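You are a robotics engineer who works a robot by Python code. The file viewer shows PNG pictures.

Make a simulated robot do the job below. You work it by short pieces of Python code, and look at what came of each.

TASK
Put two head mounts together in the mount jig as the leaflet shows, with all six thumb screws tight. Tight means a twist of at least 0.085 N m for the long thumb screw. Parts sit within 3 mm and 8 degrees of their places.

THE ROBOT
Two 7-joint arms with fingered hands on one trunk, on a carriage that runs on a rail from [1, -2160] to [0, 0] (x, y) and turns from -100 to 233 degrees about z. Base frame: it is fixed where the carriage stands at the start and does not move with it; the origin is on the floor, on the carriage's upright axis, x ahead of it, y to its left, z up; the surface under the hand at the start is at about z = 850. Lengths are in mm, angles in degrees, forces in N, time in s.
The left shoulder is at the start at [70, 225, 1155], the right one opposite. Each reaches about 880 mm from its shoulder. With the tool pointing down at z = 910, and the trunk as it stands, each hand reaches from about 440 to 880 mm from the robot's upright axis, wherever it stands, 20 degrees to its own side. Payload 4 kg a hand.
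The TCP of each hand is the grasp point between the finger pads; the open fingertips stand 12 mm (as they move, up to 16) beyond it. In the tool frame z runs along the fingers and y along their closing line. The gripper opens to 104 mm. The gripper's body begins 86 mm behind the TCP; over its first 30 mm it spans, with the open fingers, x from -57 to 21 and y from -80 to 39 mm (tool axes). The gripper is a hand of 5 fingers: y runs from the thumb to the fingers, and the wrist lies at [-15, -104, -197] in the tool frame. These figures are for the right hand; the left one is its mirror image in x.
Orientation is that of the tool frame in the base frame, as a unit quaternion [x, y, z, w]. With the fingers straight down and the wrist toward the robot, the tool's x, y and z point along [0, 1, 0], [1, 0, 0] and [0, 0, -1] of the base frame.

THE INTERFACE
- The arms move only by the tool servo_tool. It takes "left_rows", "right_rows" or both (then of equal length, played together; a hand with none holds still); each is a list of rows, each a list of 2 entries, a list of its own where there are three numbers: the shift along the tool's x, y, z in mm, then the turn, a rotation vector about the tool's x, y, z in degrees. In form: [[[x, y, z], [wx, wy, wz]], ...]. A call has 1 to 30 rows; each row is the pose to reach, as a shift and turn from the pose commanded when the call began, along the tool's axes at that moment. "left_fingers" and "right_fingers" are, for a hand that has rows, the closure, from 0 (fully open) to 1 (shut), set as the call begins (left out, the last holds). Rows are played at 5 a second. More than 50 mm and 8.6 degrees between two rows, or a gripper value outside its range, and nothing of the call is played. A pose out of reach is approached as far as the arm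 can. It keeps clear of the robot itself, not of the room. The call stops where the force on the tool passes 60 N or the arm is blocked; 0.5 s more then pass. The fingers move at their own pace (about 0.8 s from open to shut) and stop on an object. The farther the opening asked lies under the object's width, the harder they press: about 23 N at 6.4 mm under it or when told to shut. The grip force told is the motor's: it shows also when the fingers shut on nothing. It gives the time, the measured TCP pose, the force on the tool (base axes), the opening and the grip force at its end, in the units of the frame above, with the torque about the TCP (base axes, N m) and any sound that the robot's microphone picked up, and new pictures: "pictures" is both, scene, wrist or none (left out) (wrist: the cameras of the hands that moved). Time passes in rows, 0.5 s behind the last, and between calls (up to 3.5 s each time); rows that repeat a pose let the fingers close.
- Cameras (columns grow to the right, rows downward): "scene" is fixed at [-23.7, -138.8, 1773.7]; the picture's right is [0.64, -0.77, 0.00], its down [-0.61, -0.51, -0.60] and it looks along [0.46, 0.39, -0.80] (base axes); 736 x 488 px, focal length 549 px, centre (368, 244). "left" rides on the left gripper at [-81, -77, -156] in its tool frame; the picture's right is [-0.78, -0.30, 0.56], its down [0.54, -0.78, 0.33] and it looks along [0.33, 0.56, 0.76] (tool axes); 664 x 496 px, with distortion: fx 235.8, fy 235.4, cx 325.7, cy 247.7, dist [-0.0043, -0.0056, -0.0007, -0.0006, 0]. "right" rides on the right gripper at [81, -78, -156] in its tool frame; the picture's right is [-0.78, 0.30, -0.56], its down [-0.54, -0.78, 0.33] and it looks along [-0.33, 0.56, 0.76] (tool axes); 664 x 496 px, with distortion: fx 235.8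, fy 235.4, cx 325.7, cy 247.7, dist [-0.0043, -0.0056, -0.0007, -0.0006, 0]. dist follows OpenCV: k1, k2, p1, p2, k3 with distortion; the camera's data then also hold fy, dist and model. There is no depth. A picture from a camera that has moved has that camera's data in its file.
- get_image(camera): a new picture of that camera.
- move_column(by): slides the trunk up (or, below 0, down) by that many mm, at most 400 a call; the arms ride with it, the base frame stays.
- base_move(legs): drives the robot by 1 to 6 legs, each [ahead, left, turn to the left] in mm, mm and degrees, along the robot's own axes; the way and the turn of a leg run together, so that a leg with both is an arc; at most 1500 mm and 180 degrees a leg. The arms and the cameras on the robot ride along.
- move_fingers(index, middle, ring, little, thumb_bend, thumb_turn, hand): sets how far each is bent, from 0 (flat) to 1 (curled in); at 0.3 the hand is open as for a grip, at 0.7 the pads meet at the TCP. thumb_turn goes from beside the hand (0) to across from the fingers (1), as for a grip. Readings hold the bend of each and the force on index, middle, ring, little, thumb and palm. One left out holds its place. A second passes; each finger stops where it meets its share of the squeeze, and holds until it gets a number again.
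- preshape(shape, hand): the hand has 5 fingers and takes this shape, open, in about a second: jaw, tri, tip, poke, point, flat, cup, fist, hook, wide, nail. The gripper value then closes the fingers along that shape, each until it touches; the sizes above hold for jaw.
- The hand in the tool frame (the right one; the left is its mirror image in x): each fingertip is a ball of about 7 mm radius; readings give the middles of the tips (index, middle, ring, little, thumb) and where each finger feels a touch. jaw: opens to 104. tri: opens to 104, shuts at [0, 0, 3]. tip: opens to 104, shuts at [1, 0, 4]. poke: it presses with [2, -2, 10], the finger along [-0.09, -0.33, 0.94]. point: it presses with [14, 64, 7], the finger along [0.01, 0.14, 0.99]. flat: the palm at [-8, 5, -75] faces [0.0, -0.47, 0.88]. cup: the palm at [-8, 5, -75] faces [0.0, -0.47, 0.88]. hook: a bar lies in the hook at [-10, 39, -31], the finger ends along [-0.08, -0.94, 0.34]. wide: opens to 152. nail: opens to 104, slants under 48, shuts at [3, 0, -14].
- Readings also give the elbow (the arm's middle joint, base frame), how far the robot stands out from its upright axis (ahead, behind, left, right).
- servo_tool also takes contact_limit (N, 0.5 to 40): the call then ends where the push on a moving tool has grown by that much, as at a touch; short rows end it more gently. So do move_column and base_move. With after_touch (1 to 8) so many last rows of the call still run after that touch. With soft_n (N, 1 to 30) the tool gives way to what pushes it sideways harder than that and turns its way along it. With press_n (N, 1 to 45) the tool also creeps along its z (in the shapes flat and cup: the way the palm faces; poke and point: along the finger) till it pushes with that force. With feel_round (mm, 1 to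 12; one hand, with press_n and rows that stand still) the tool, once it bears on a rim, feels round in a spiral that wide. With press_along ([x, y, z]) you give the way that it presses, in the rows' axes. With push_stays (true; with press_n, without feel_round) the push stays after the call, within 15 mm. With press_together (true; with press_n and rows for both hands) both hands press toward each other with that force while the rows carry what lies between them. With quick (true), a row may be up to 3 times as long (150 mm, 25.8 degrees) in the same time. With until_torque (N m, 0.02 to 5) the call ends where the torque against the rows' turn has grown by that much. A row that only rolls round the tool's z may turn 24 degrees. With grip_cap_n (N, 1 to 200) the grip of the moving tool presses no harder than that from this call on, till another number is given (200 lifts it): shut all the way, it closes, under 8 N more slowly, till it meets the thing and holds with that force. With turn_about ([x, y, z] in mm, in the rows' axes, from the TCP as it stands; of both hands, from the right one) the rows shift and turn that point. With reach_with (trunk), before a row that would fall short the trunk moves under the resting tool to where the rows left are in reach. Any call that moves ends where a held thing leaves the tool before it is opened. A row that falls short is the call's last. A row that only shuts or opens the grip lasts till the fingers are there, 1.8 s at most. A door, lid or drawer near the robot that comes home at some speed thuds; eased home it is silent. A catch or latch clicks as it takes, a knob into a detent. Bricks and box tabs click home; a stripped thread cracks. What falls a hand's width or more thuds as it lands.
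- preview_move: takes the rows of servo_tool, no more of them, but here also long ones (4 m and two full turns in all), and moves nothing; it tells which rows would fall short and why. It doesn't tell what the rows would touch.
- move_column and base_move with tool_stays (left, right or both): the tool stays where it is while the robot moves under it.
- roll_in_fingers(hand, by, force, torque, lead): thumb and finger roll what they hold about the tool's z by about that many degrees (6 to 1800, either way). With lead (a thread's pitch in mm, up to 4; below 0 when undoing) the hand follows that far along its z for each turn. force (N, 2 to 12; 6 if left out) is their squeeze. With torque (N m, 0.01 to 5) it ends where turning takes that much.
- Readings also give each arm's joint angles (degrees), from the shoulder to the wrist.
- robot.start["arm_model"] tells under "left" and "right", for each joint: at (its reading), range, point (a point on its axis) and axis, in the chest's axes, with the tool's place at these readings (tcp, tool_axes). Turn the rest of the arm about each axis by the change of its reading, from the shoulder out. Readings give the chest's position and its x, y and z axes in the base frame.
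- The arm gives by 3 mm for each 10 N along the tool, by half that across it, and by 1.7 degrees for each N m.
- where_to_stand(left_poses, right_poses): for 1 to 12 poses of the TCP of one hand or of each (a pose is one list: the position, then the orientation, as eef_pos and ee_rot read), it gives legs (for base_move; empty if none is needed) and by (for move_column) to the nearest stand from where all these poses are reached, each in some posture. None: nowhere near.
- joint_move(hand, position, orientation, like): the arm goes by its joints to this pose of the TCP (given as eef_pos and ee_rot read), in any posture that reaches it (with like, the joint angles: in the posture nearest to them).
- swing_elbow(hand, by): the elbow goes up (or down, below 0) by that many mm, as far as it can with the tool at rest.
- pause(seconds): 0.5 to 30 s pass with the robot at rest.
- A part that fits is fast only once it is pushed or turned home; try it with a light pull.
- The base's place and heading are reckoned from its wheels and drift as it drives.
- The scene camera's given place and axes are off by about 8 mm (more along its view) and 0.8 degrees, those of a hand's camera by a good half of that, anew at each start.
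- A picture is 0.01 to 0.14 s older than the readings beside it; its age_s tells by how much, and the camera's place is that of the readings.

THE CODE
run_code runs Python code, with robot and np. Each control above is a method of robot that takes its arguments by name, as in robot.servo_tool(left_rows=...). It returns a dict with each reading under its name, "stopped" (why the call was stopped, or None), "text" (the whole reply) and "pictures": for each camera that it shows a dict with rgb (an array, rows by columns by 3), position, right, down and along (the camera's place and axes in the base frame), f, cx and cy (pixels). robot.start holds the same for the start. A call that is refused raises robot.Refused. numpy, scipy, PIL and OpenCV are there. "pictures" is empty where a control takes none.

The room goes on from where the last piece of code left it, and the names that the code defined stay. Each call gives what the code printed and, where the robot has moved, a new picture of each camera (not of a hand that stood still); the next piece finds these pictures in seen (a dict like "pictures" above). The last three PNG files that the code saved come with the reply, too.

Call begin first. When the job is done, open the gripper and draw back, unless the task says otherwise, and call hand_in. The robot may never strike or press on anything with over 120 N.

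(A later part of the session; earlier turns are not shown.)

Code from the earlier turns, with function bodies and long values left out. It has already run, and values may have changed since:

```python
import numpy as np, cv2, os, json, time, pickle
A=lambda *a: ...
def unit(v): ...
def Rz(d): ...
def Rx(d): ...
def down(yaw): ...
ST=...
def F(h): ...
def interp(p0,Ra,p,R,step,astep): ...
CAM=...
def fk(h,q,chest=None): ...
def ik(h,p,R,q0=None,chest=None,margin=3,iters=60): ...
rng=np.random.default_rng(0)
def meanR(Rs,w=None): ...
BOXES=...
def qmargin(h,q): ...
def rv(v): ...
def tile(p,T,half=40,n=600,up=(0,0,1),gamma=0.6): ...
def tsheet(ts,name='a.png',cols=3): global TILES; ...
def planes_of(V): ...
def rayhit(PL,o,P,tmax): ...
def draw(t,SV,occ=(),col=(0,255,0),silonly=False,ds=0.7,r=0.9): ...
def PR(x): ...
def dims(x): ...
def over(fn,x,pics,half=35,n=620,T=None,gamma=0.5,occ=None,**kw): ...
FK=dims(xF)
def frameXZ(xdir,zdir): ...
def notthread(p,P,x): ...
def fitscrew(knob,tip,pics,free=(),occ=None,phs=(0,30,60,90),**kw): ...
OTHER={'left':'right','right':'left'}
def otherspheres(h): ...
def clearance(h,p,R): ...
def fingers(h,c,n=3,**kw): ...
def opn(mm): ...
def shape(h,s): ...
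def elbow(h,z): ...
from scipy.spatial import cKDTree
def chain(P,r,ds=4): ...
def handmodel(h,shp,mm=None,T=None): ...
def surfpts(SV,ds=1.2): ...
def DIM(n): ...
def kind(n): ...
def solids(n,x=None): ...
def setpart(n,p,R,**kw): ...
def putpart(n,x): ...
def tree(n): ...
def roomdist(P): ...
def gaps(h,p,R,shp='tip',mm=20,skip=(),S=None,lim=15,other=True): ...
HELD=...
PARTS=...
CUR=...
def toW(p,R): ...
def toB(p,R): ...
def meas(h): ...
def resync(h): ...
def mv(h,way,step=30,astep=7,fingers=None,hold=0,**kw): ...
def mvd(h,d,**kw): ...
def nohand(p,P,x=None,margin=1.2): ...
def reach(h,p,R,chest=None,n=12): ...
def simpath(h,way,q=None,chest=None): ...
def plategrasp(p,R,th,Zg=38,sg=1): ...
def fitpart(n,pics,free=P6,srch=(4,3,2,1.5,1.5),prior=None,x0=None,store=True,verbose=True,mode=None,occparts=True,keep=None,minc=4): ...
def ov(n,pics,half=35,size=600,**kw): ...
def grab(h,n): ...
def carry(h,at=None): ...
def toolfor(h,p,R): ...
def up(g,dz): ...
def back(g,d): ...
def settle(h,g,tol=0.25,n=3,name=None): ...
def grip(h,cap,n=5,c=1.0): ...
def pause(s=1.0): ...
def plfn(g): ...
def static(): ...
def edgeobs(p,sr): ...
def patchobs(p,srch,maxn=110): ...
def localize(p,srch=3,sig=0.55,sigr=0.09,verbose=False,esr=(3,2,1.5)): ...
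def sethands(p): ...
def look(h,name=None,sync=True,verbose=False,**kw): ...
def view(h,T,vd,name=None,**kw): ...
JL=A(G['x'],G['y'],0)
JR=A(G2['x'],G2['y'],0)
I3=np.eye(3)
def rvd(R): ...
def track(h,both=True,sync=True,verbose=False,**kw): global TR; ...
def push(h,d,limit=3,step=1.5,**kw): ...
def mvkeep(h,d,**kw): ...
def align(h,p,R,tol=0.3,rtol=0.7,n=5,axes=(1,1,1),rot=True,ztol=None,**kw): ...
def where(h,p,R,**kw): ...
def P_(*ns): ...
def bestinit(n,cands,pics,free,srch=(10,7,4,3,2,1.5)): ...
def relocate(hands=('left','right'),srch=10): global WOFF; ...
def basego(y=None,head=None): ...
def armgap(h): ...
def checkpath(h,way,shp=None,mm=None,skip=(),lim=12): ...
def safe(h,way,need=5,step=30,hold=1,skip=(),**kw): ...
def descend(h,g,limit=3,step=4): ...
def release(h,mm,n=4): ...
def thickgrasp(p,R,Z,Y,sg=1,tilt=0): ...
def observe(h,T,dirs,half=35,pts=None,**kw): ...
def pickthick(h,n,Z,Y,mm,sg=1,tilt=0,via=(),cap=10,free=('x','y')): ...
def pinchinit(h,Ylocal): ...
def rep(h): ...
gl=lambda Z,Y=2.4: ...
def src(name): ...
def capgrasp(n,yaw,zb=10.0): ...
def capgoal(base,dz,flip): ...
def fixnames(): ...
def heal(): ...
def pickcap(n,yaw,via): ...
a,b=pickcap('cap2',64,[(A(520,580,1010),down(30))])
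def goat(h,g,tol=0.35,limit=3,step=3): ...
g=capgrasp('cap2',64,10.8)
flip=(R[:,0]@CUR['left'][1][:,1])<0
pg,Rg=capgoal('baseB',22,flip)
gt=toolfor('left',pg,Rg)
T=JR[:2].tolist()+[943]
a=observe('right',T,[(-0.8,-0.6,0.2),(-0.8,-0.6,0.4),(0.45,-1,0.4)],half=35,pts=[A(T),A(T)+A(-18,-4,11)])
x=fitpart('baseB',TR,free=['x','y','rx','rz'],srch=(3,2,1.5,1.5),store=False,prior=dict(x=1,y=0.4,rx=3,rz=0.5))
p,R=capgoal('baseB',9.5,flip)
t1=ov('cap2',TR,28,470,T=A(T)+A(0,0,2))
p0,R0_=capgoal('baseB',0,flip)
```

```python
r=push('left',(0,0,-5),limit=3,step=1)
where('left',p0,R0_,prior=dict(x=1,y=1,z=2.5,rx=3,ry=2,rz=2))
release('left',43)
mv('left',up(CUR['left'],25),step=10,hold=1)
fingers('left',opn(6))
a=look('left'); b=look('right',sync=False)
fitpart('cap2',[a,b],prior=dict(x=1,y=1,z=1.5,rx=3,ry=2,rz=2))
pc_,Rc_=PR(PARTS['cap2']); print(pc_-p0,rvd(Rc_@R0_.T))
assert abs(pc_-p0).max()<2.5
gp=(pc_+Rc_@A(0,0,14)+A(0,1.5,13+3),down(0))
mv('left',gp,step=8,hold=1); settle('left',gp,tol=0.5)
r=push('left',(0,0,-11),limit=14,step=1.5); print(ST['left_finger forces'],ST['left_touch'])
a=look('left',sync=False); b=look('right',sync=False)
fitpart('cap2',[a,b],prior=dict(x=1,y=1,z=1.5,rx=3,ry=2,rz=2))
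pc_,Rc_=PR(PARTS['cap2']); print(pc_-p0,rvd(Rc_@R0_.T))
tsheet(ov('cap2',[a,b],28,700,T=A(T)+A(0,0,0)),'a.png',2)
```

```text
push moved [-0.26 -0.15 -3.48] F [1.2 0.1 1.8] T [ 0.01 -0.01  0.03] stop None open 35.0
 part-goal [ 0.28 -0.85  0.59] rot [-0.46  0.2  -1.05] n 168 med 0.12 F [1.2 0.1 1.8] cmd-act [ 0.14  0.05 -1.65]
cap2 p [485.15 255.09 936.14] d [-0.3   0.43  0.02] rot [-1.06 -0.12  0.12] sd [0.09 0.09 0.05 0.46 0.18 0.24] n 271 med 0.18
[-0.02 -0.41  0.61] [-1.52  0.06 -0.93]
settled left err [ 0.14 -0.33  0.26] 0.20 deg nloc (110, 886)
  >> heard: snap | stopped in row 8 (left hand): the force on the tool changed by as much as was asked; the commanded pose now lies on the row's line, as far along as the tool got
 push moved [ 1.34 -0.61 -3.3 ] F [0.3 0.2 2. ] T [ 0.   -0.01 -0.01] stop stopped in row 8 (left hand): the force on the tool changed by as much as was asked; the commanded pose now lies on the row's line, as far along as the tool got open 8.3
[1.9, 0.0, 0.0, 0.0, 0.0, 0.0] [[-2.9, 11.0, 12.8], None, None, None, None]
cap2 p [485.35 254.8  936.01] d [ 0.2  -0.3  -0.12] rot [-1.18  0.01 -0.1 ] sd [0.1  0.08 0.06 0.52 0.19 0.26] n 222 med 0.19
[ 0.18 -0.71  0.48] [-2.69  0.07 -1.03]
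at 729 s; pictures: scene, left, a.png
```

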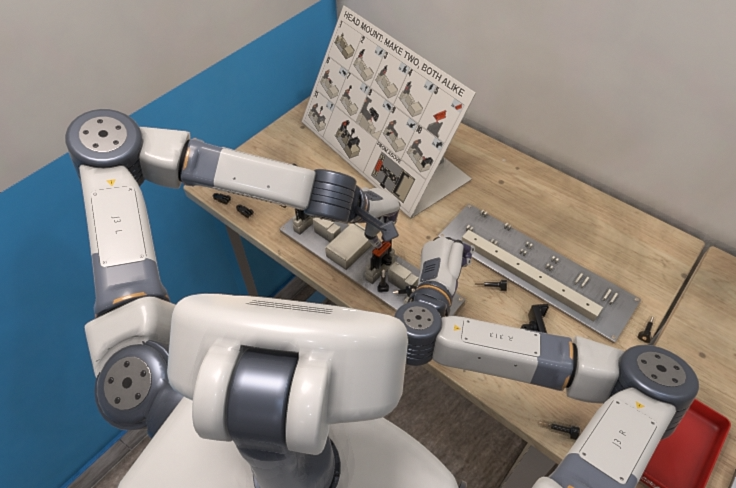

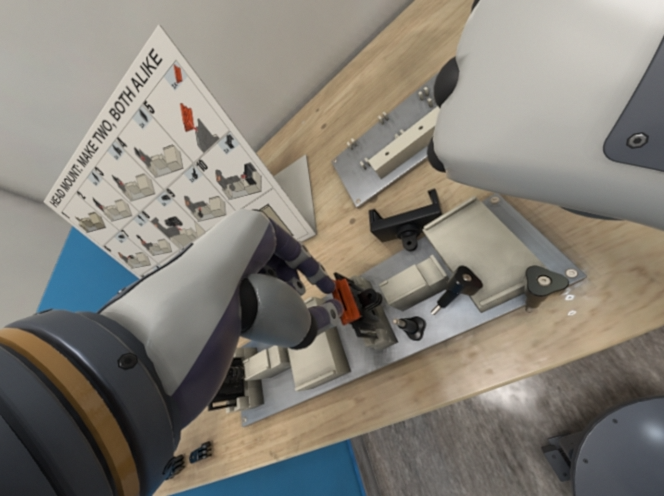

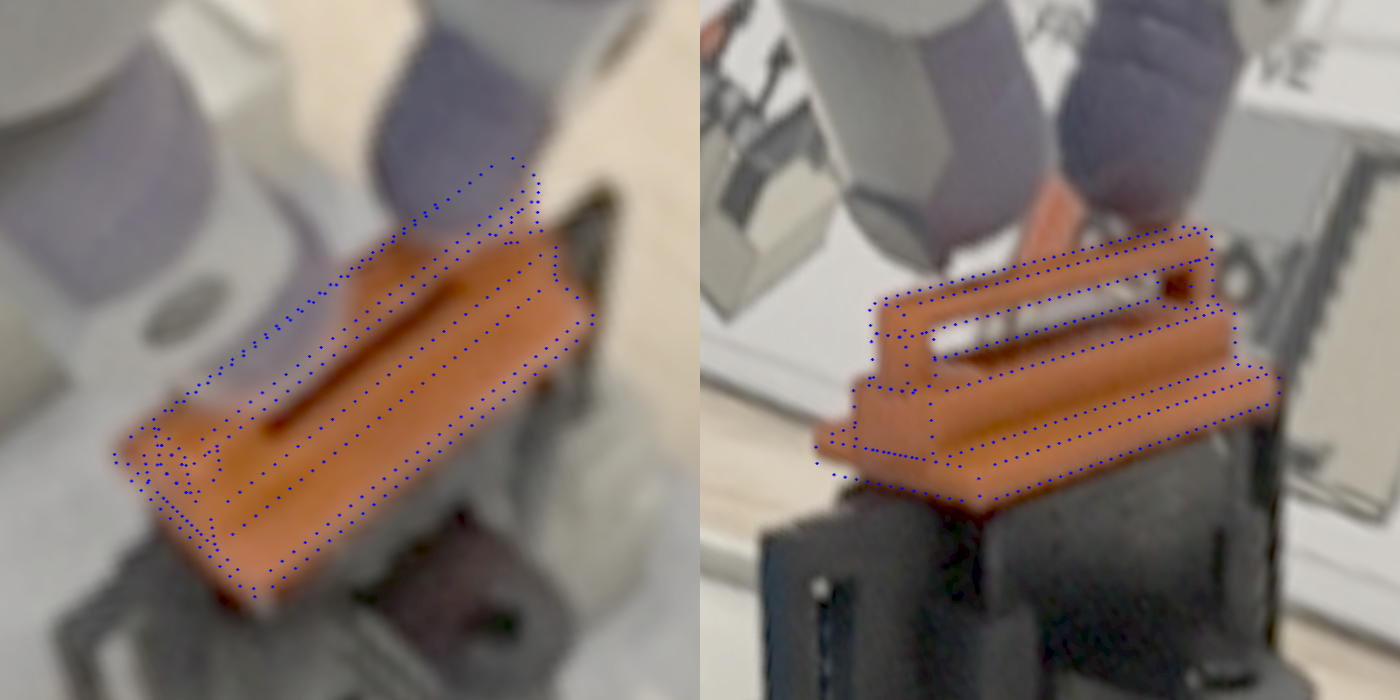

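```python
BOXES['asmL']=([445,435,850],[525,475,952]); BOXES['asmR']=([445,235,850],[525,275,952])
mv('left',up(CUR['left'],50),step=15)
def linkgrasp(n,tilt=25,zb=10.8,x=None):
    p,R=PR(PARTS[n]) if x is None else x; hx=np.degrees(np.arctan2(R[1,0],R[0,0]))
    Rt=Rz(hx)@Rx(tilt)@down(0); c=p+A(0,0,zb-7.4)
    return (c-Rt@A(-0.5,0,3.5),Rt)
g=linkgrasp('link1'); print(g,gaps('left',*g,mm=26))
gf=linkgrasp('link1',x=(A(JL[0],JL[1]-31.5,911.6),I3)); print(gaps('left',*gf,mm=11,other=False)); print(reach('left',*gf))
gf=linkgrasp('link1',x=(A(JR[0],JR[1]-31.5,911.6),I3)); print(gaps('left',*gf,mm=11,other=False)); print(reach('left',*gf))
safe('left',[(A(490,450,1030),down(0)),up(g,120),up(g,60)])
fingers('left',opn(27)); a=look('left')
mv('left',up(g,25),hold=1); b=look('left')
fitpart('link1',[a,b],free=['x','y','rz'],srch=(5,3,2,1.5))
print(ST['left_joint angles'],ST['left_elbow'])
tsheet(ov('link1',[a,b],30,600),'a.png',2)
```

```text
(array([494.5 , 551.8 , 864.45]), array([[-0.05,  1.  , -0.02],
       [ 0.91,  0.05,  0.42],
       [ 0.42,  0.  , -0.91]])) {'room': (3.5, [0, -21, 3]), 'link1': (5.6, [0, 20, 4])}
{'static': (1.9, [0, 12, 4]), 'baseA': (14.8, [0, -13, 3]), 'fork2': (3.1, [0, -13, 3])}
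(27, array([ 48.,  55., -48., 117.,  32., -86.,  26.]), array([ 126.,  532., 1028.]))
{'static': (1.9, [0, 12, 4]), 'fork1': (3.4, [0, -13, 3]), 'screw1': (1.5, [0, -20, -9]), 'baseB': (14.5, [0, -13, 3])}
(25, array([ 100.,   29., -111.,  119.,   48.,  -87.,   76.]), array([ 287.,  443., 1204.]))
 path {} ik 0.000 qmargin 23 forearm 124 [ 111.   66. -124.  102.   51.  -52.   35.]
link1 p [494.56 552.95 857.67] d [0.1  0.12 0.  ] rot [ 0.    0.   -0.56] sd [0.05 0.09 0.22] n 264 med 0.30
[102.6, 66.0, -120.8, 100.6, 45.9, -50.5, 39.4] [106.1, 562.3, 1184.5]
at 736 s; pictures: scene, left, a.png
```

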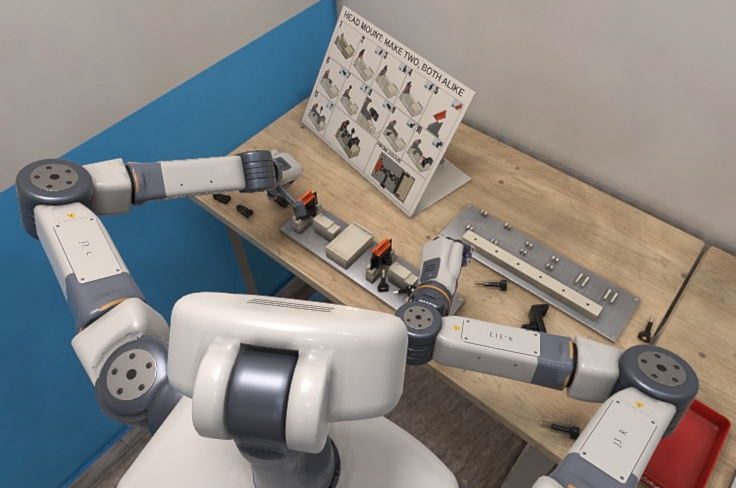

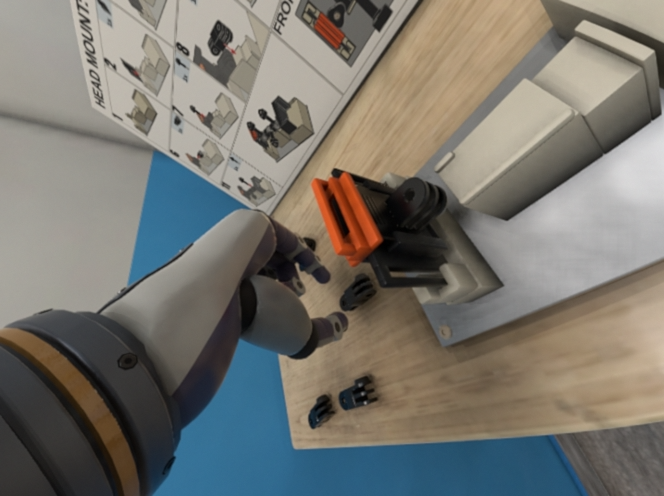

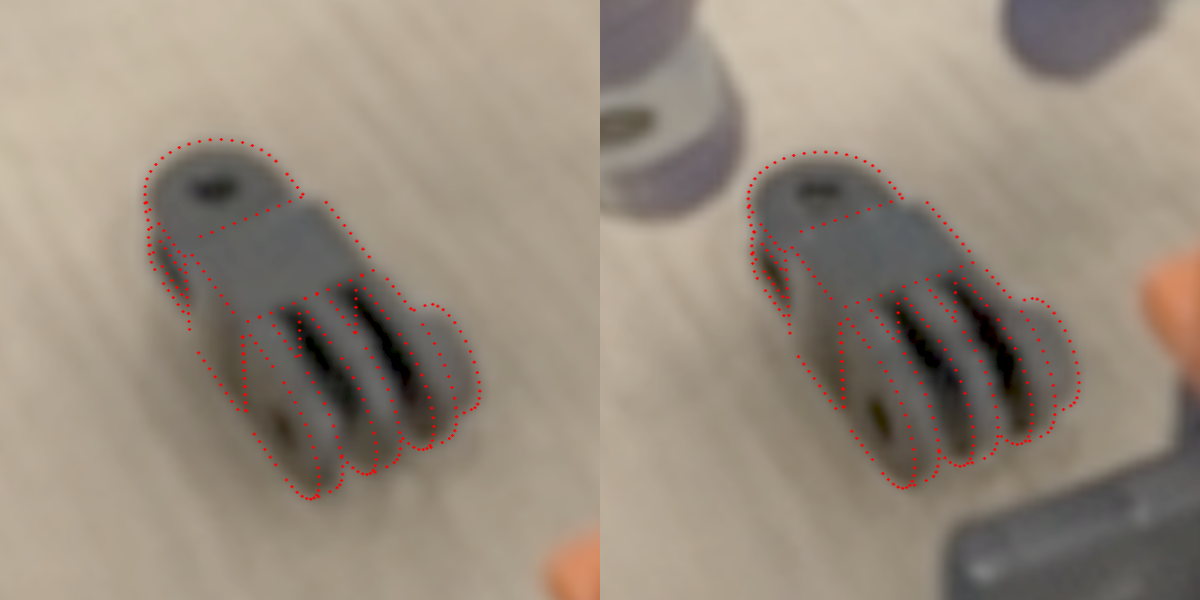

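```python
g=linkgrasp('link1'); print(gaps('left',*g,mm=26,lim=30))
mv('left',up(g,10),hold=1); c=look('left')
d=goat('left',g)
grip('left',10,n=6)
e=look('left'); fitpart('link1',[e],free=['x','y','rz'],srch=(3,2,1.5),prior=dict(x=1,y=0.5,rz=2)); grab('left','link1')
mv('left',up(CUR['left'],20),step=8,hold=1)
p,R=track('left',both=False,prior=dict(x=0.7,y=0.7,z=0.7,rx=4,ry=3,rz=3)); print(p,rvd(R),HELD['left'][1],ST['left_opening'],ST['left_grip_force'])
x=fitpart('fork2',[a,b,c,d],free=['x','y','z','rx','rz'],srch=(3,2,1.5,1.5),prior=dict(x=1,y=1,z=0.5,rx=3,rz=2),store=False)
pf,Rf=PR(x); print('hole',pf+Rf@A(0,-FK['c'],FK['zc'])-A(JL[0],JL[1],0),rvd(Rf))
tsheet(ov('link1',TR,30,620)+[draw(tile(q,pf+A(0,-12,15),28,620,gamma=0.45),solids('fork2',x),col=(255,0,0),ds=1.5) for q in (a,d)],'a.png',3)
```

```text
{'room': (3.5, [0, -21, 3]), 'link1': (5.6, [0, 20, 4]), 'cap1': (28.3, [0, -15, -105]), 'pad2': (28.6, [0, -15, -105])}
  at goal err (tool axes) [ 0.22 -0.21 -0.04] rot [-0.04 -0.1  -0.04] F [-0.7 -0.3 -1.3]
grip left open 12.6 force 10.2 [8.6, 0.1, 0.0, 0.0, 8.6, 0.1] tips [-0.8, 11.9, 4.4] [0.6, -12.7, 1.3] F [-0.6 -0.1 -0.4]
link1 p [494.98 553.37 857.67] d [0.43 0.42 0.  ] rot [0.   0.   1.09] sd [0.14 0.24 0.62] n 37 med 0.16
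[495.17 553.06 876.89] [-1.72  0.3   2.27] [-1.15  0.88  7.02] 12.6 10.1
fork2 p [485.06 452.94 896.17] d [ 0.68  0.27 -0.24] rot [-2.86  0.    0.28] sd [0.34 0.08 0.16 0.26 1.24] n 174 med 0.23
hole [  0.46 -17.25 911.2 ] [0.96 0.01 0.28]
at 742 s; pictures: scene, left, a.png
```

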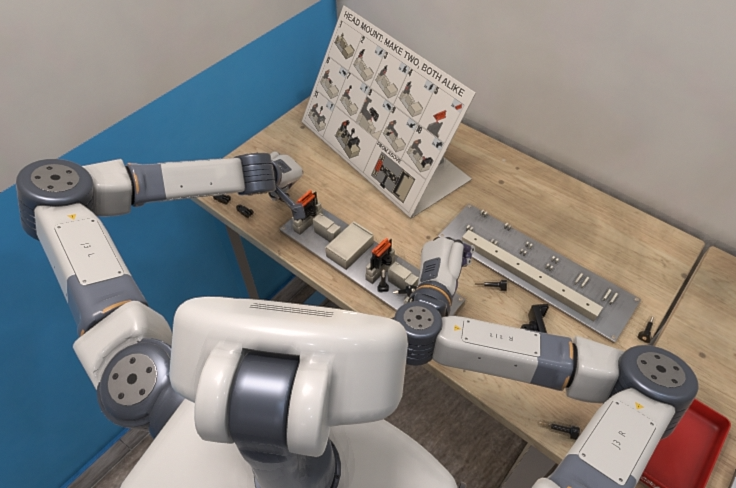

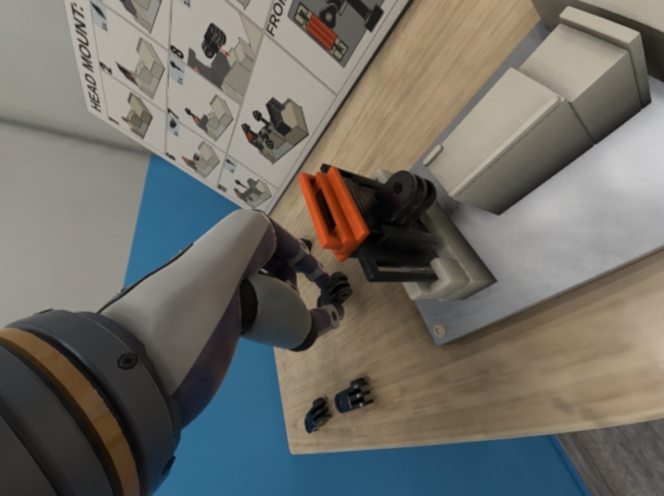

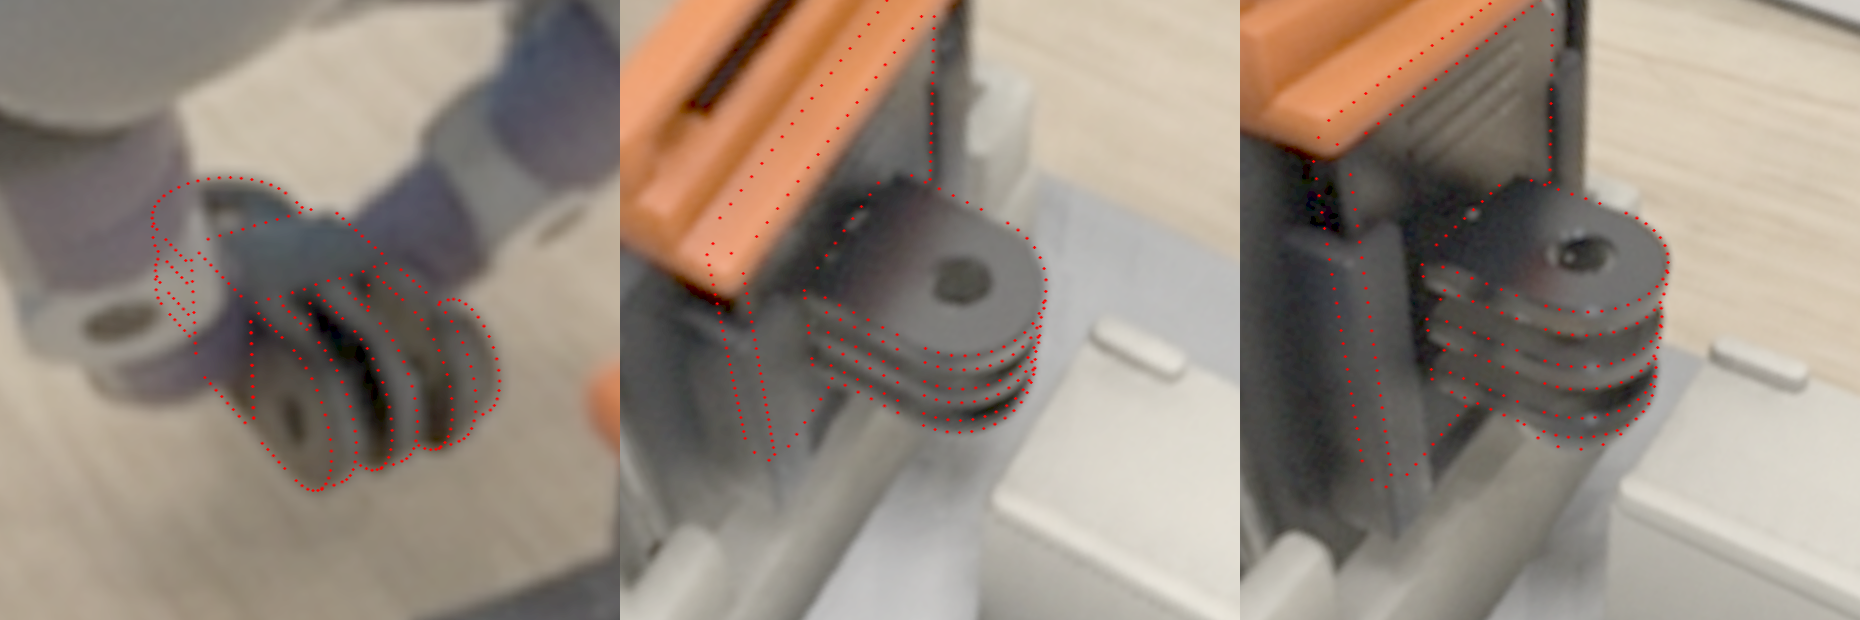

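```python
putpart('fork2',x)
safe('right',[up(CUR['right'],40),(A(480,60,1080),down(70))],need=5)
JL3=A(JL[0],JL[1],0); JR3=A(JR[0],JR[1],0)
pg=JL3+A(0,-49,911.6+8); gt=toolfor('left',pg,I3)
safe('left',[up(CUR['left'],105),up(gt,70),gt],need=3,step=25)
T=JL3+A(0,-26,911.5)
a=observe('right',T,[(-0.9,-0.4,0.12),(1,-0.5,0.25),(1,-0.8,0.3),(0.6,-1,0.3),(-0.8,-0.6,0.15)],half=32,pts=[T,T+A(0,6,0)])
p,R=track('left',verbose=True,prior=dict(x=1,y=1,z=1,rx=4,ry=3,rz=3))
tsheet([draw(t,solids('fork2'),col=(0,255,0),ds=1.5) for t in ov('link1',TR,40,800,T=T+A(0,-10,0))],'a.png',2)
```

```text
path {} ik 0.000 qmargin 12 forearm 115 [ 81.  35. -56. 113.  83. -84.  17.]
 path {'static': (6.6, [-9, -6, 10], [483, 404, 926]), 'fork2': (3.1, [17, 0, 18], [483, 404, 926])} ik 0.000 qmargin 23 forearm 104 [ 109.   55. -122.  119.   44.  -68.   56.]
no view None
no view None
no view None
no view None
no view None
link1 p [486.3 406.3 919.6] d [ 0.46  0.   -0.51] rot [-0.9  -0.92 -1.31] sd [0.36 0.51 0.63 2.17 1.28 1.08] n 117 med 0.14
at 748 s; pictures: scene, right, left, a.png
```

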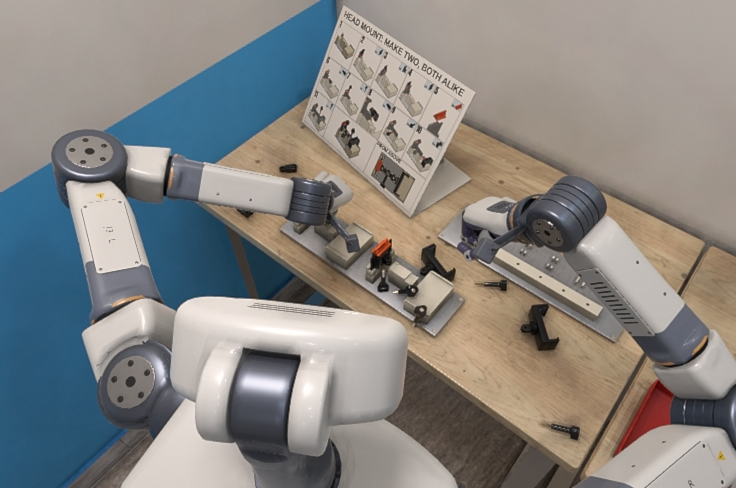

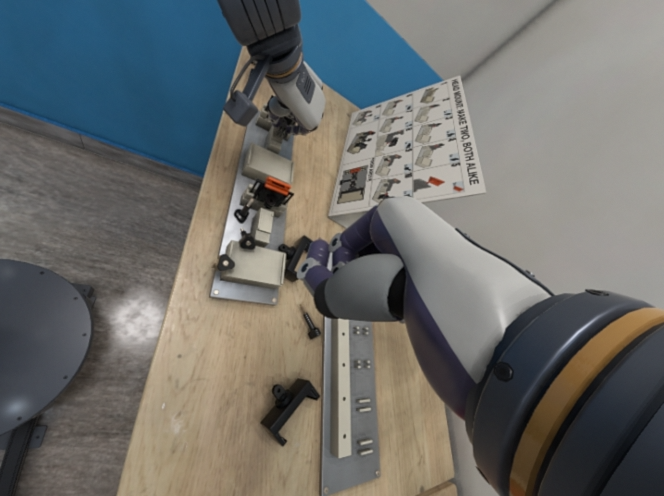

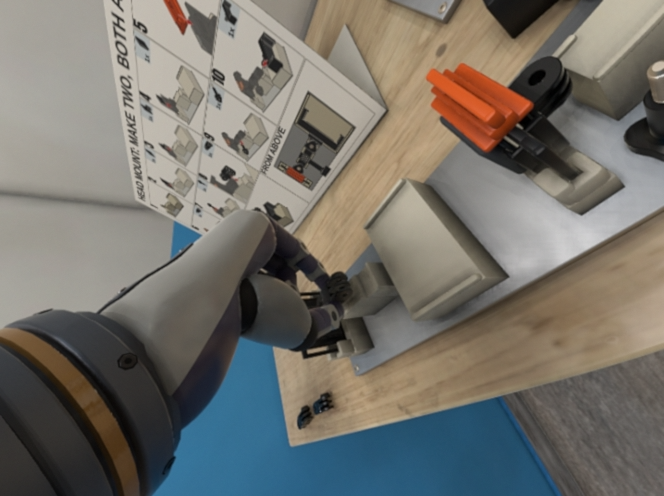

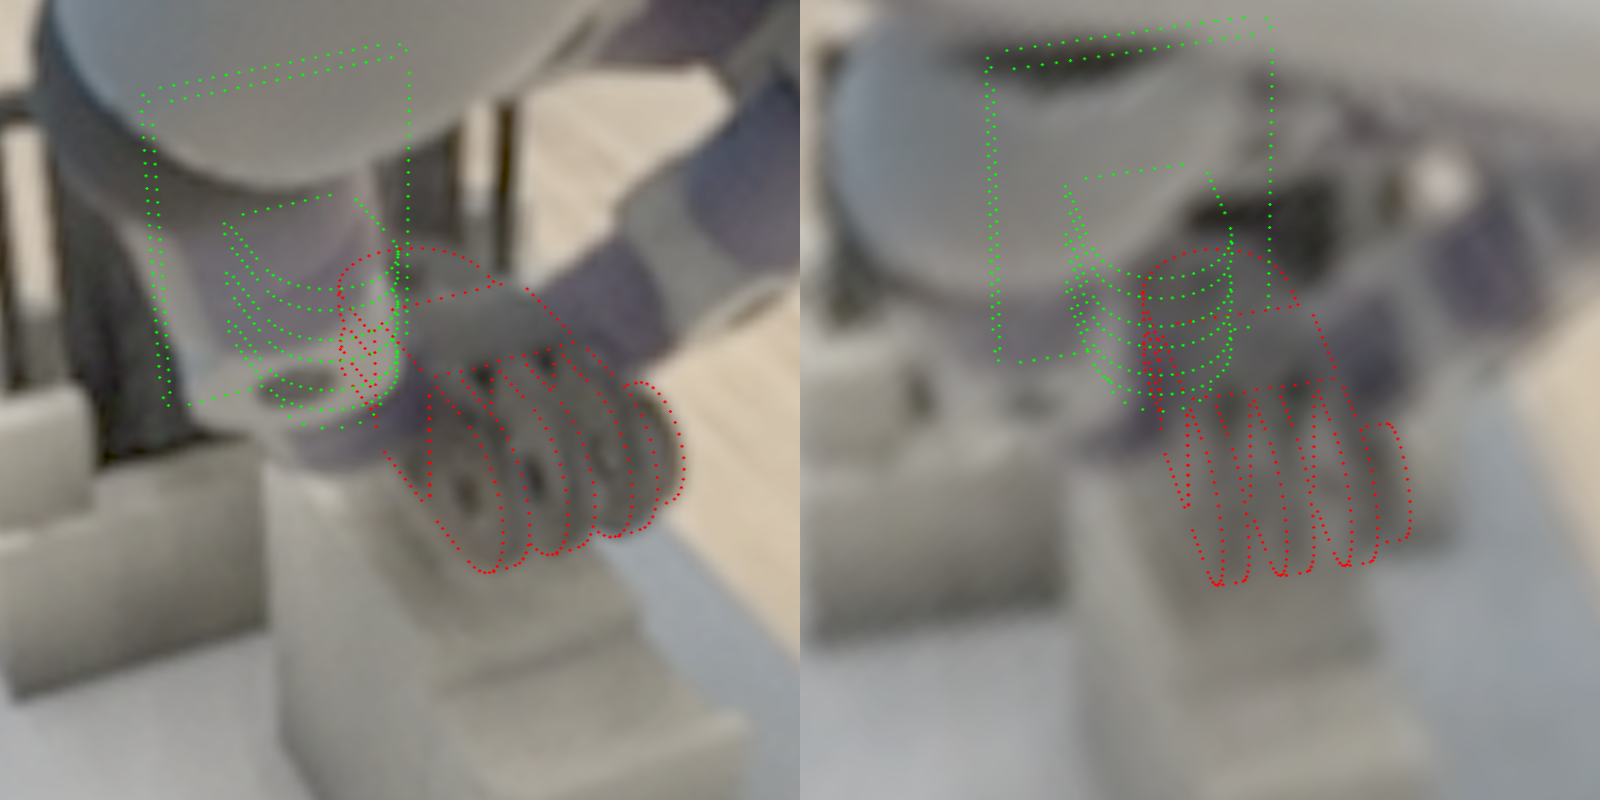

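```python
code=r'''
def alltree(skip=()):
    return cKDTree(np.concatenate([tree('static').data[::3]]+[tree(n).data[::4] for n in PARTS if n not in skip]))
def boxdist(P,k):
    lo,hi=BOXES[k]; q=np.maximum(A(lo)-P,P-A(hi)); return np.linalg.norm(np.maximum(q,0),axis=1)+np.minimum(q.max(1),0)
def armspheres(o):
    S=handmodel(o,ST[o+'_shape'],T=ST[o+'_fingertips']); po,Ro=CUR[o]; pts=fk(o,ST[o+'_joint angles'])[2]; t=np.linspace(0,1,8)[:,None]
    C=np.r_[po+S[:,:3]@Ro.T,pts[3]+(pts[5]-pts[3])*t,pts[1]+(pts[3]-pts[1])*t]; return C,np.r_[S[:,3],np.full(8,55.),np.full(8,70.)]
def freedist(h,P,r,AT,OS):
    d=np.minimum(np.minimum(roomdist(P),boxdist(P,'rack')),AT.query(P,distance_upper_bound=120)[0])-r
    C,ro=OS; big=ro>14
    for m in (big,~big):
        for rr in np.unique(np.round(ro[m]/6)*6):
            k=m&(np.round(ro/6)*6==rr); d=np.minimum(d,cKDTree(C[k]).query(P,distance_upper_bound=200)[0]-ro[k].max()-r-4)
    return d
def pathfree(h,way,AT,OS,S,q=None,a=None):
    a=a or CUR[h]; q=A(ST[h+'_joint angles']) if q is None else q; t=np.linspace(0,1,7)[:,None]; P=[]; Rr=[]; qm=99
    for b in way:
        for pp,RR in interp(a[0],a[1],A(b[0]),b[1],25,9):
            q,e,pts=ik(h,*toB(pp,RR),q,iters=25)
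            if e>0.01: return -99,q,0
            qm=min(qm,qmargin(h,q).min()); P+=[pp+S[:,:3]@RR.T,pts[3]+(pts[5]-pts[3])*t]; Rr+=[S[:,3],np.full(7,52.)]
        a=b
    return freedist(h,np.concatenate(P),np.concatenate(Rr),AT,OS).min(),q,qm
def spy(h,T,pref=None,pts=None,half=30,N=60000,cl=12,dr=(85,300),wdir=2.0,top=60,go=True,extraOS=None):
    T=A(T); o=OTHER[h]; OS=armspheres(o); AT=alltree(); pts=np.array([T] if pts is None else pts); p0,Ra=CUR[h]
    if extraOS is not None: OS=(np.r_[OS[0],extraOS[0]],np.r_[OS[1],extraOS[1]])
    az=rng.uniform(0,2*np.pi,N); el=np.radians(rng.uniform(0,65,N)); D=np.c_[np.cos(az)*np.cos(el),np.sin(az)*np.cos(el),np.sin(el)]
    if pref is not None:
        pref=np.array([unit(v) for v in pref]); D=pref[rng.integers(len(pref),size=N)]+rng.normal(size=(N,3))*0.22; D/=np.linalg.norm(D,axis=1)[:,None]
    dist=rng.uniform(*dr,N); c=T+D*dist[:,None]; u=rng.uniform(60,620,N); v=rng.uniform(35,460,N)
    m=235.8*half/dist*1.1; ok=(u+m*1.6<655)&(v-m*1.4>0)&(v+m*1.4<496)&(u-m*1.6>0)&((u-m>358)|(v+m<190))
    if h=='right': u=651.4-u
    c,D,dist,u,v=c[ok],D[ok],dist[ok],u[ok],v[ok]; n=len(c)
    nrm=lambda X: X/np.linalg.norm(X,axis=1)[:,None]
    d=-D; r=nrm(np.cross(d,rng.normal(size=(n,3)))); W=np.stack([r,np.cross(d,r),d],2)
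    dc=nrm(np.c_[(u-325.7)/235.8,(v-247.7)/235.4,np.ones(n)]); rc=nrm(np.cross(dc,[0,-1,0])); C=np.stack([rc,np.cross(dc,rc),dc],2)
    R=W@C.transpose(0,2,1)@CAM[h][1].T; p=c-R@CAM[h][0]
    sh=fk(h,ST[h+'_joint angles'])[2][1]; wr=p+R@A(-15 if h=='right' else 15,-104,-197); L=np.linalg.norm(wr-sh,axis=1)
    ang=np.degrees(np.arccos(np.clip((np.einsum('ij,nij->n',Ra,R)-1)/2,-1,1)))
    ok=(L<640)&(L>270)&(ang<150); p,R,c,D,dist,dc,ang=[x[ok] for x in(p,R,c,D,dist,dc,ang)]
    S=handmodel(h,ST[h+'_shape'],T=ST[h+'_fingertips']); Sc=S[::4]; Sc=np.r_[Sc,S[S[:,3]>24]]
    fd=freedist(h,(p[:,None]+np.einsum('nij,kj->nki',R,Sc[:,:3])).reshape(-1,3),np.tile(Sc[:,3],len(p)),AT,OS).reshape(len(p),-1).min(1)
    ok=fd>cl; p,R,c,D,dist,dc,ang=[x[ok] for x in(p,R,c,D,dist,dc,ang)]
    res=235.8/dist/dc[:,2]**1.3; sc=np.log(np.minimum(res,2.6))-0.002*ang
    if pref is not None: sc-=wdir*np.arccos(np.clip((D@pref.T).max(1),-1,1))**2
    PL=[planes_of(V) for V in static()]; Co,ro=OS; tried=0; nik=0
    c0=freedist(h,p0+S[:,:3]@Ra.T,S[:,3],AT,OS).min()
    for i in np.argsort(-sc):
        vis=True
        for q in pts:
            dd=unit(q-c[i]); LL=np.linalg.norm(q-c[i]); t=(Co-c[i])@dd
            if ((t<LL-5)&(t>0)&(((Co-c[i])**2).sum(1)-t*t<(ro+1)**2)).any(): vis=False; break
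        if not vis or rayhit(PL,c[i],pts,0.98).any(): continue
        nik+=1
        if nik>1500: break
        q,e,_=ik(h,*toB(p[i],R[i]),margin=8,iters=40)
        if e>2e-3: continue
        tried+=1
        if tried>top: break
        Rm=meanR([Ra,R[i]]); pm=(p0+p[i])/2; aw=unit((sh-T)*A(1,1,0))
        for way in ([(p[i],R[i])],[(p0+A(0,0,25),Ra),(pm+A(0,0,60),Rm),(p[i]+A(0,0,25),R[i]),(p[i],R[i])],[(p0+A(0,0,40)+aw*40,Ra),(pm+A(0,0,90)+aw*90,Rm),(p[i]+A(0,0,25)+aw*40,R[i]),(p[i],R[i])]):
            cc,q,qm=pathfree(h,way,AT,OS,S)
            if cc>min(cl-3,c0-2) and qm>4:
                print(' spy',h,'dir',D[i],'dist %.0f res %.2f clear %.0f'%(dist[i],res[i],cc),'q',q.round())
                if not go: return way
                r=mv(h,way,step=35,astep=8,hold=2); a=look(h); a['T']=T
                print('  err %.1f'%np.linalg.norm(a['vp']-p[i]),'nloc',a['nloc'],a['lsd']); return a
    print('spy: none',len(p),nik,tried)
'''
open('/workdir/lib24.py','w').write(code); exec(code)
import time; t0=time.time()
for pref in ([(-1,0,0.12)],[(1,-0.2,0.2)],[(-0.7,-0.7,0.15)],[(0.7,-0.7,0.15)]):
    w=spy('right',T,pref,pts=[T,T+A(0,6,0)],go=False); print(time.time()-t0)
```

```text
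spy right dir [-0.89 -0.38  0.25] dist 281 res 1.39 clear 11 q [ 51.  -8. -86.  88.  28. -55.  73.]
45.870641469955444
spy: none 2 0 0
45.981873989105225
 spy right dir [-0.63 -0.77  0.13] dist 263 res 1.78 clear 25 q [ 74.  -2. -94.  99.  22. -16. -42.]
71.0996663570404
 spy right dir [ 0.5  -0.86  0.07] dist 212 res 1.63 clear 13 q [  68.  -14.  -64.   37.  107.  -25. -151.]
72.54334998130798
at 748 s; pictures: none, as the robot has not moved
```

```python
t0=time.time(); a=spy('right',T,[(-1,-0.1,0.12)],pts=[T,T+A(0,6,0)]); print(time.time()-t0)
p,R=track('left',verbose=True,prior=dict(x=1,y=1,z=1,rx=4,ry=3,rz=3))
x=fitpart('fork2',TR[1:],free=['y','z','rx'],srch=(2,1.5,1.5),prior=dict(y=0.5,z=0.5,rx=2),store=False)
tsheet([draw(t,solids('fork2'),col=(0,255,0),ds=1.5) for t in ov('link1',TR,40,800,T=T+A(0,-10,0))],'a.png',2)
```

```text
spy right dir [-0.92 -0.31  0.24] dist 296 res 1.53 clear 35 q [ 61. -12. -92.  90.  40. -74.  81.]
  err 1.9 nloc (31, 501) [0.11 0.13 0.11]
43.36819505691528
link1 p [485.   405.22 920.57] d [-0.64 -1.26  1.39] rot [ 2.09  2.97 -0.25] sd [0.2  0.1  0.07 0.16 0.4  0.64] n 149 med 0.23
fork2 p [485.06 452.86 896.19] d [ 0.   -0.08  0.01] rot [-1.38  0.    0.  ] sd [0.21 0.22 0.67] n 56 med 0.21
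at 752 s; pictures: scene, right, a.png
```

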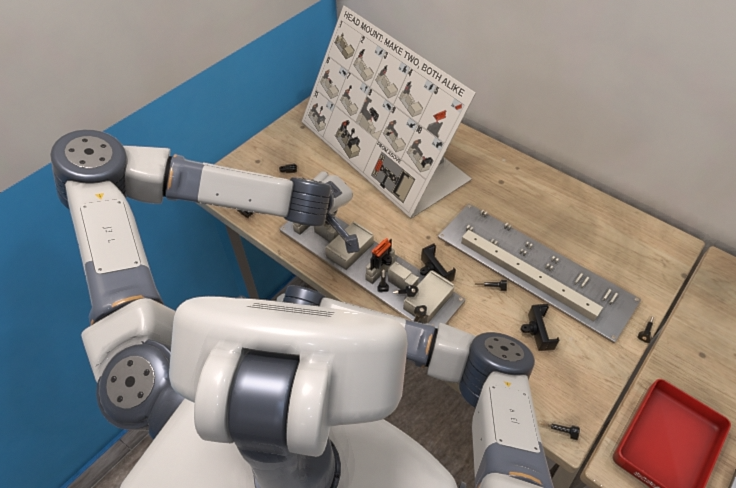

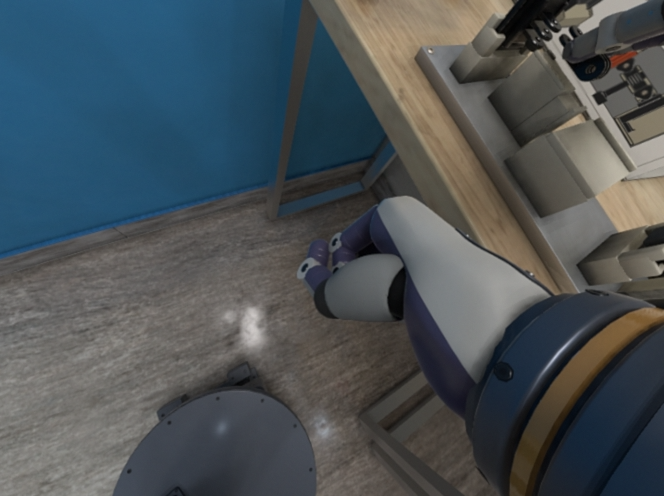

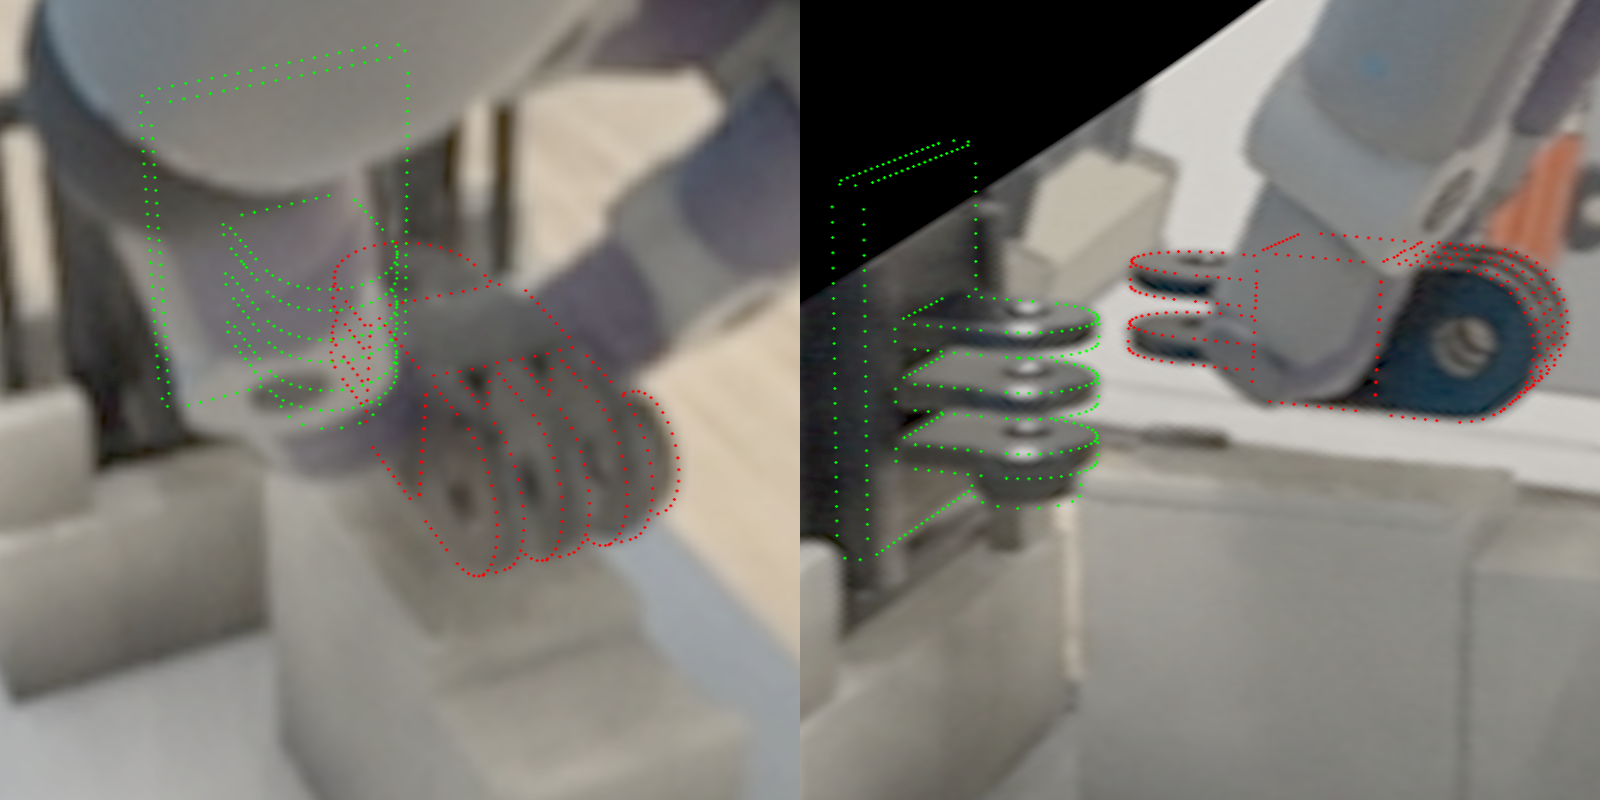

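```python
LP=dict(x=0.6,y=0.6,z=0.7,rx=2,ry=1,rz=1)
pg=JL3+A(0.1,-48,913.5)
align('left',pg,I3,ztol=(0.3,0.7,0.6),rtol=0.6,n=6,prior=LP)
push('left',(0,0,-2.6),limit=1.5,step=0.7)
pg=JL3+A(0.1,-48,911.5)
where('left',pg,I3,prior=LP)
tsheet([draw(t,solids('fork2'),col=(0,255,0),ds=1.5) for t in ov('link1',TR,35,800,T=T+A(0,-10,0))],'a.png',2)
```

```text
align 0 err [-0.17  2.07 -7.08] rot [-1.44 -2.55  1.37] n 148 med 0.24 sd [0.18 0.09 0.06]
 align 6 err [ 0.15 -0.58  0.45] rot [ 0.11  0.39 -0.63] n 115 med 0.14 sd [0.22 0.1  0.08]
  >> stopped in row 4 (left hand): the force on the tool changed by as much as was asked; the commanded pose now lies on the row's line, as far along as the tool got
 push moved [-0.44 -0.07 -0.55] F [ 0.4 -0.1  0.6] T [ 0.    0.03 -0.03] stop stopped in row 4 (left hand): the force on the tool changed by as much as was asked; the commanded pose now lies on the row's line, as far along as the tool got open 11.1
 part-goal [-0.76 -0.18  0.55] rot [ 0.08 -0.61  0.23] n 119 med 0.24 F [ 0.4 -0.1  0.6] cmd-act [0.17 0.62 0.51]
at 758 s; pictures: scene, left, a.png
```

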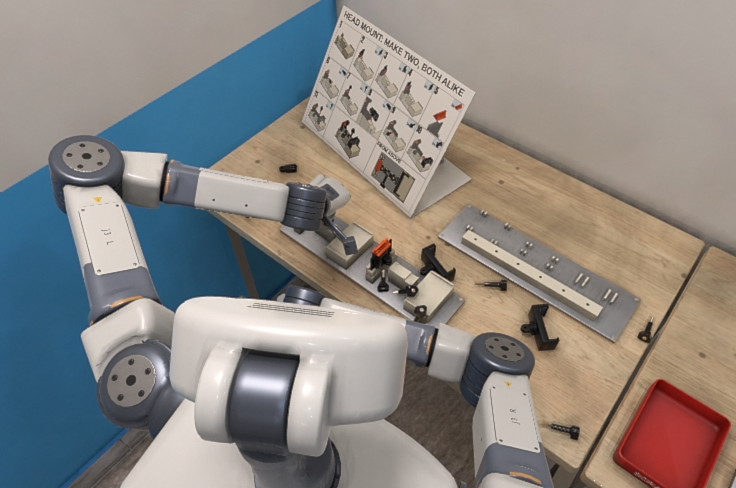

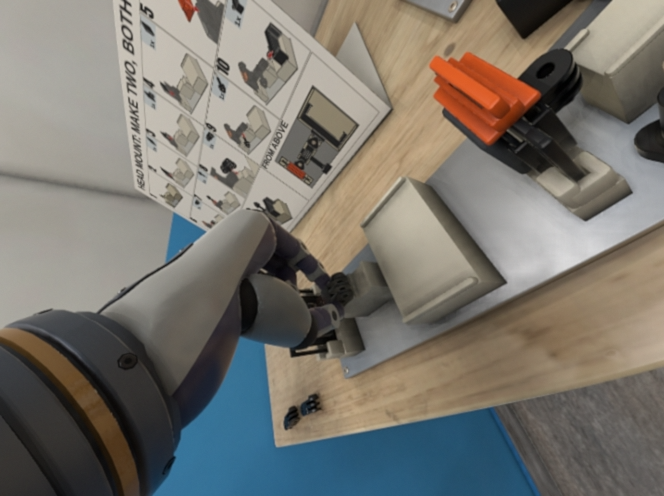

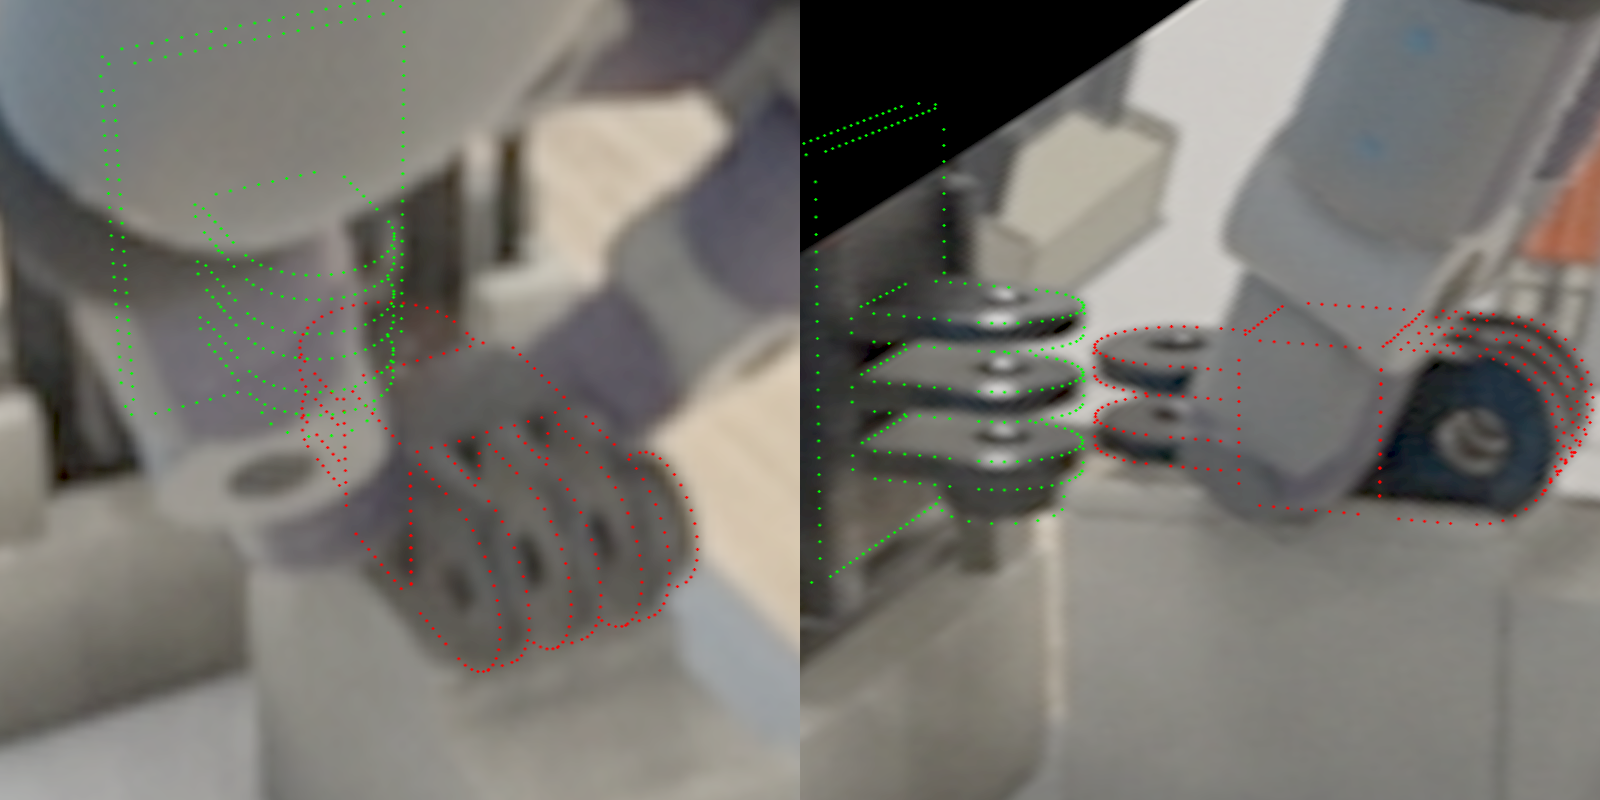

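```python
mv('left',CUR['left'][0]+A(0.6,0,-0.8),hold=1); 
pg=JL3+A(0.1,-31.3,911.5)
where('left',pg,I3,prior=LP)
push('left',(0,7,0),limit=3,step=1.2)
where('left',pg,I3,prior=LP)
tsheet([draw(t,solids('fork2'),col=(0,255,0),ds=1.5) for t in ov('link1',TR,35,800,T=T+A(0,-6,0))],'a.png',2)
```

```text
part-goal [ -0.52 -16.84   0.44] rot [ 0.01 -0.57 -0.22] n 119 med 0.22 F [-0.2  0.   0.6] cmd-act [ 0.73  0.66 -0.13]
 push moved [ 0.23  7.15 -0.17] F [ 0.5 -1.   3.2] T [0.01 0.04 0.02] stop None open 11.2
 part-goal [  0.45 -10.28   0.35] rot [-0.25 -0.55  0.38] n 80 med 0.12 F [ 0.5 -1.   3.2] cmd-act [-0.43  1.01  0.16]
at 760 s; pictures: scene, left, a.png
```

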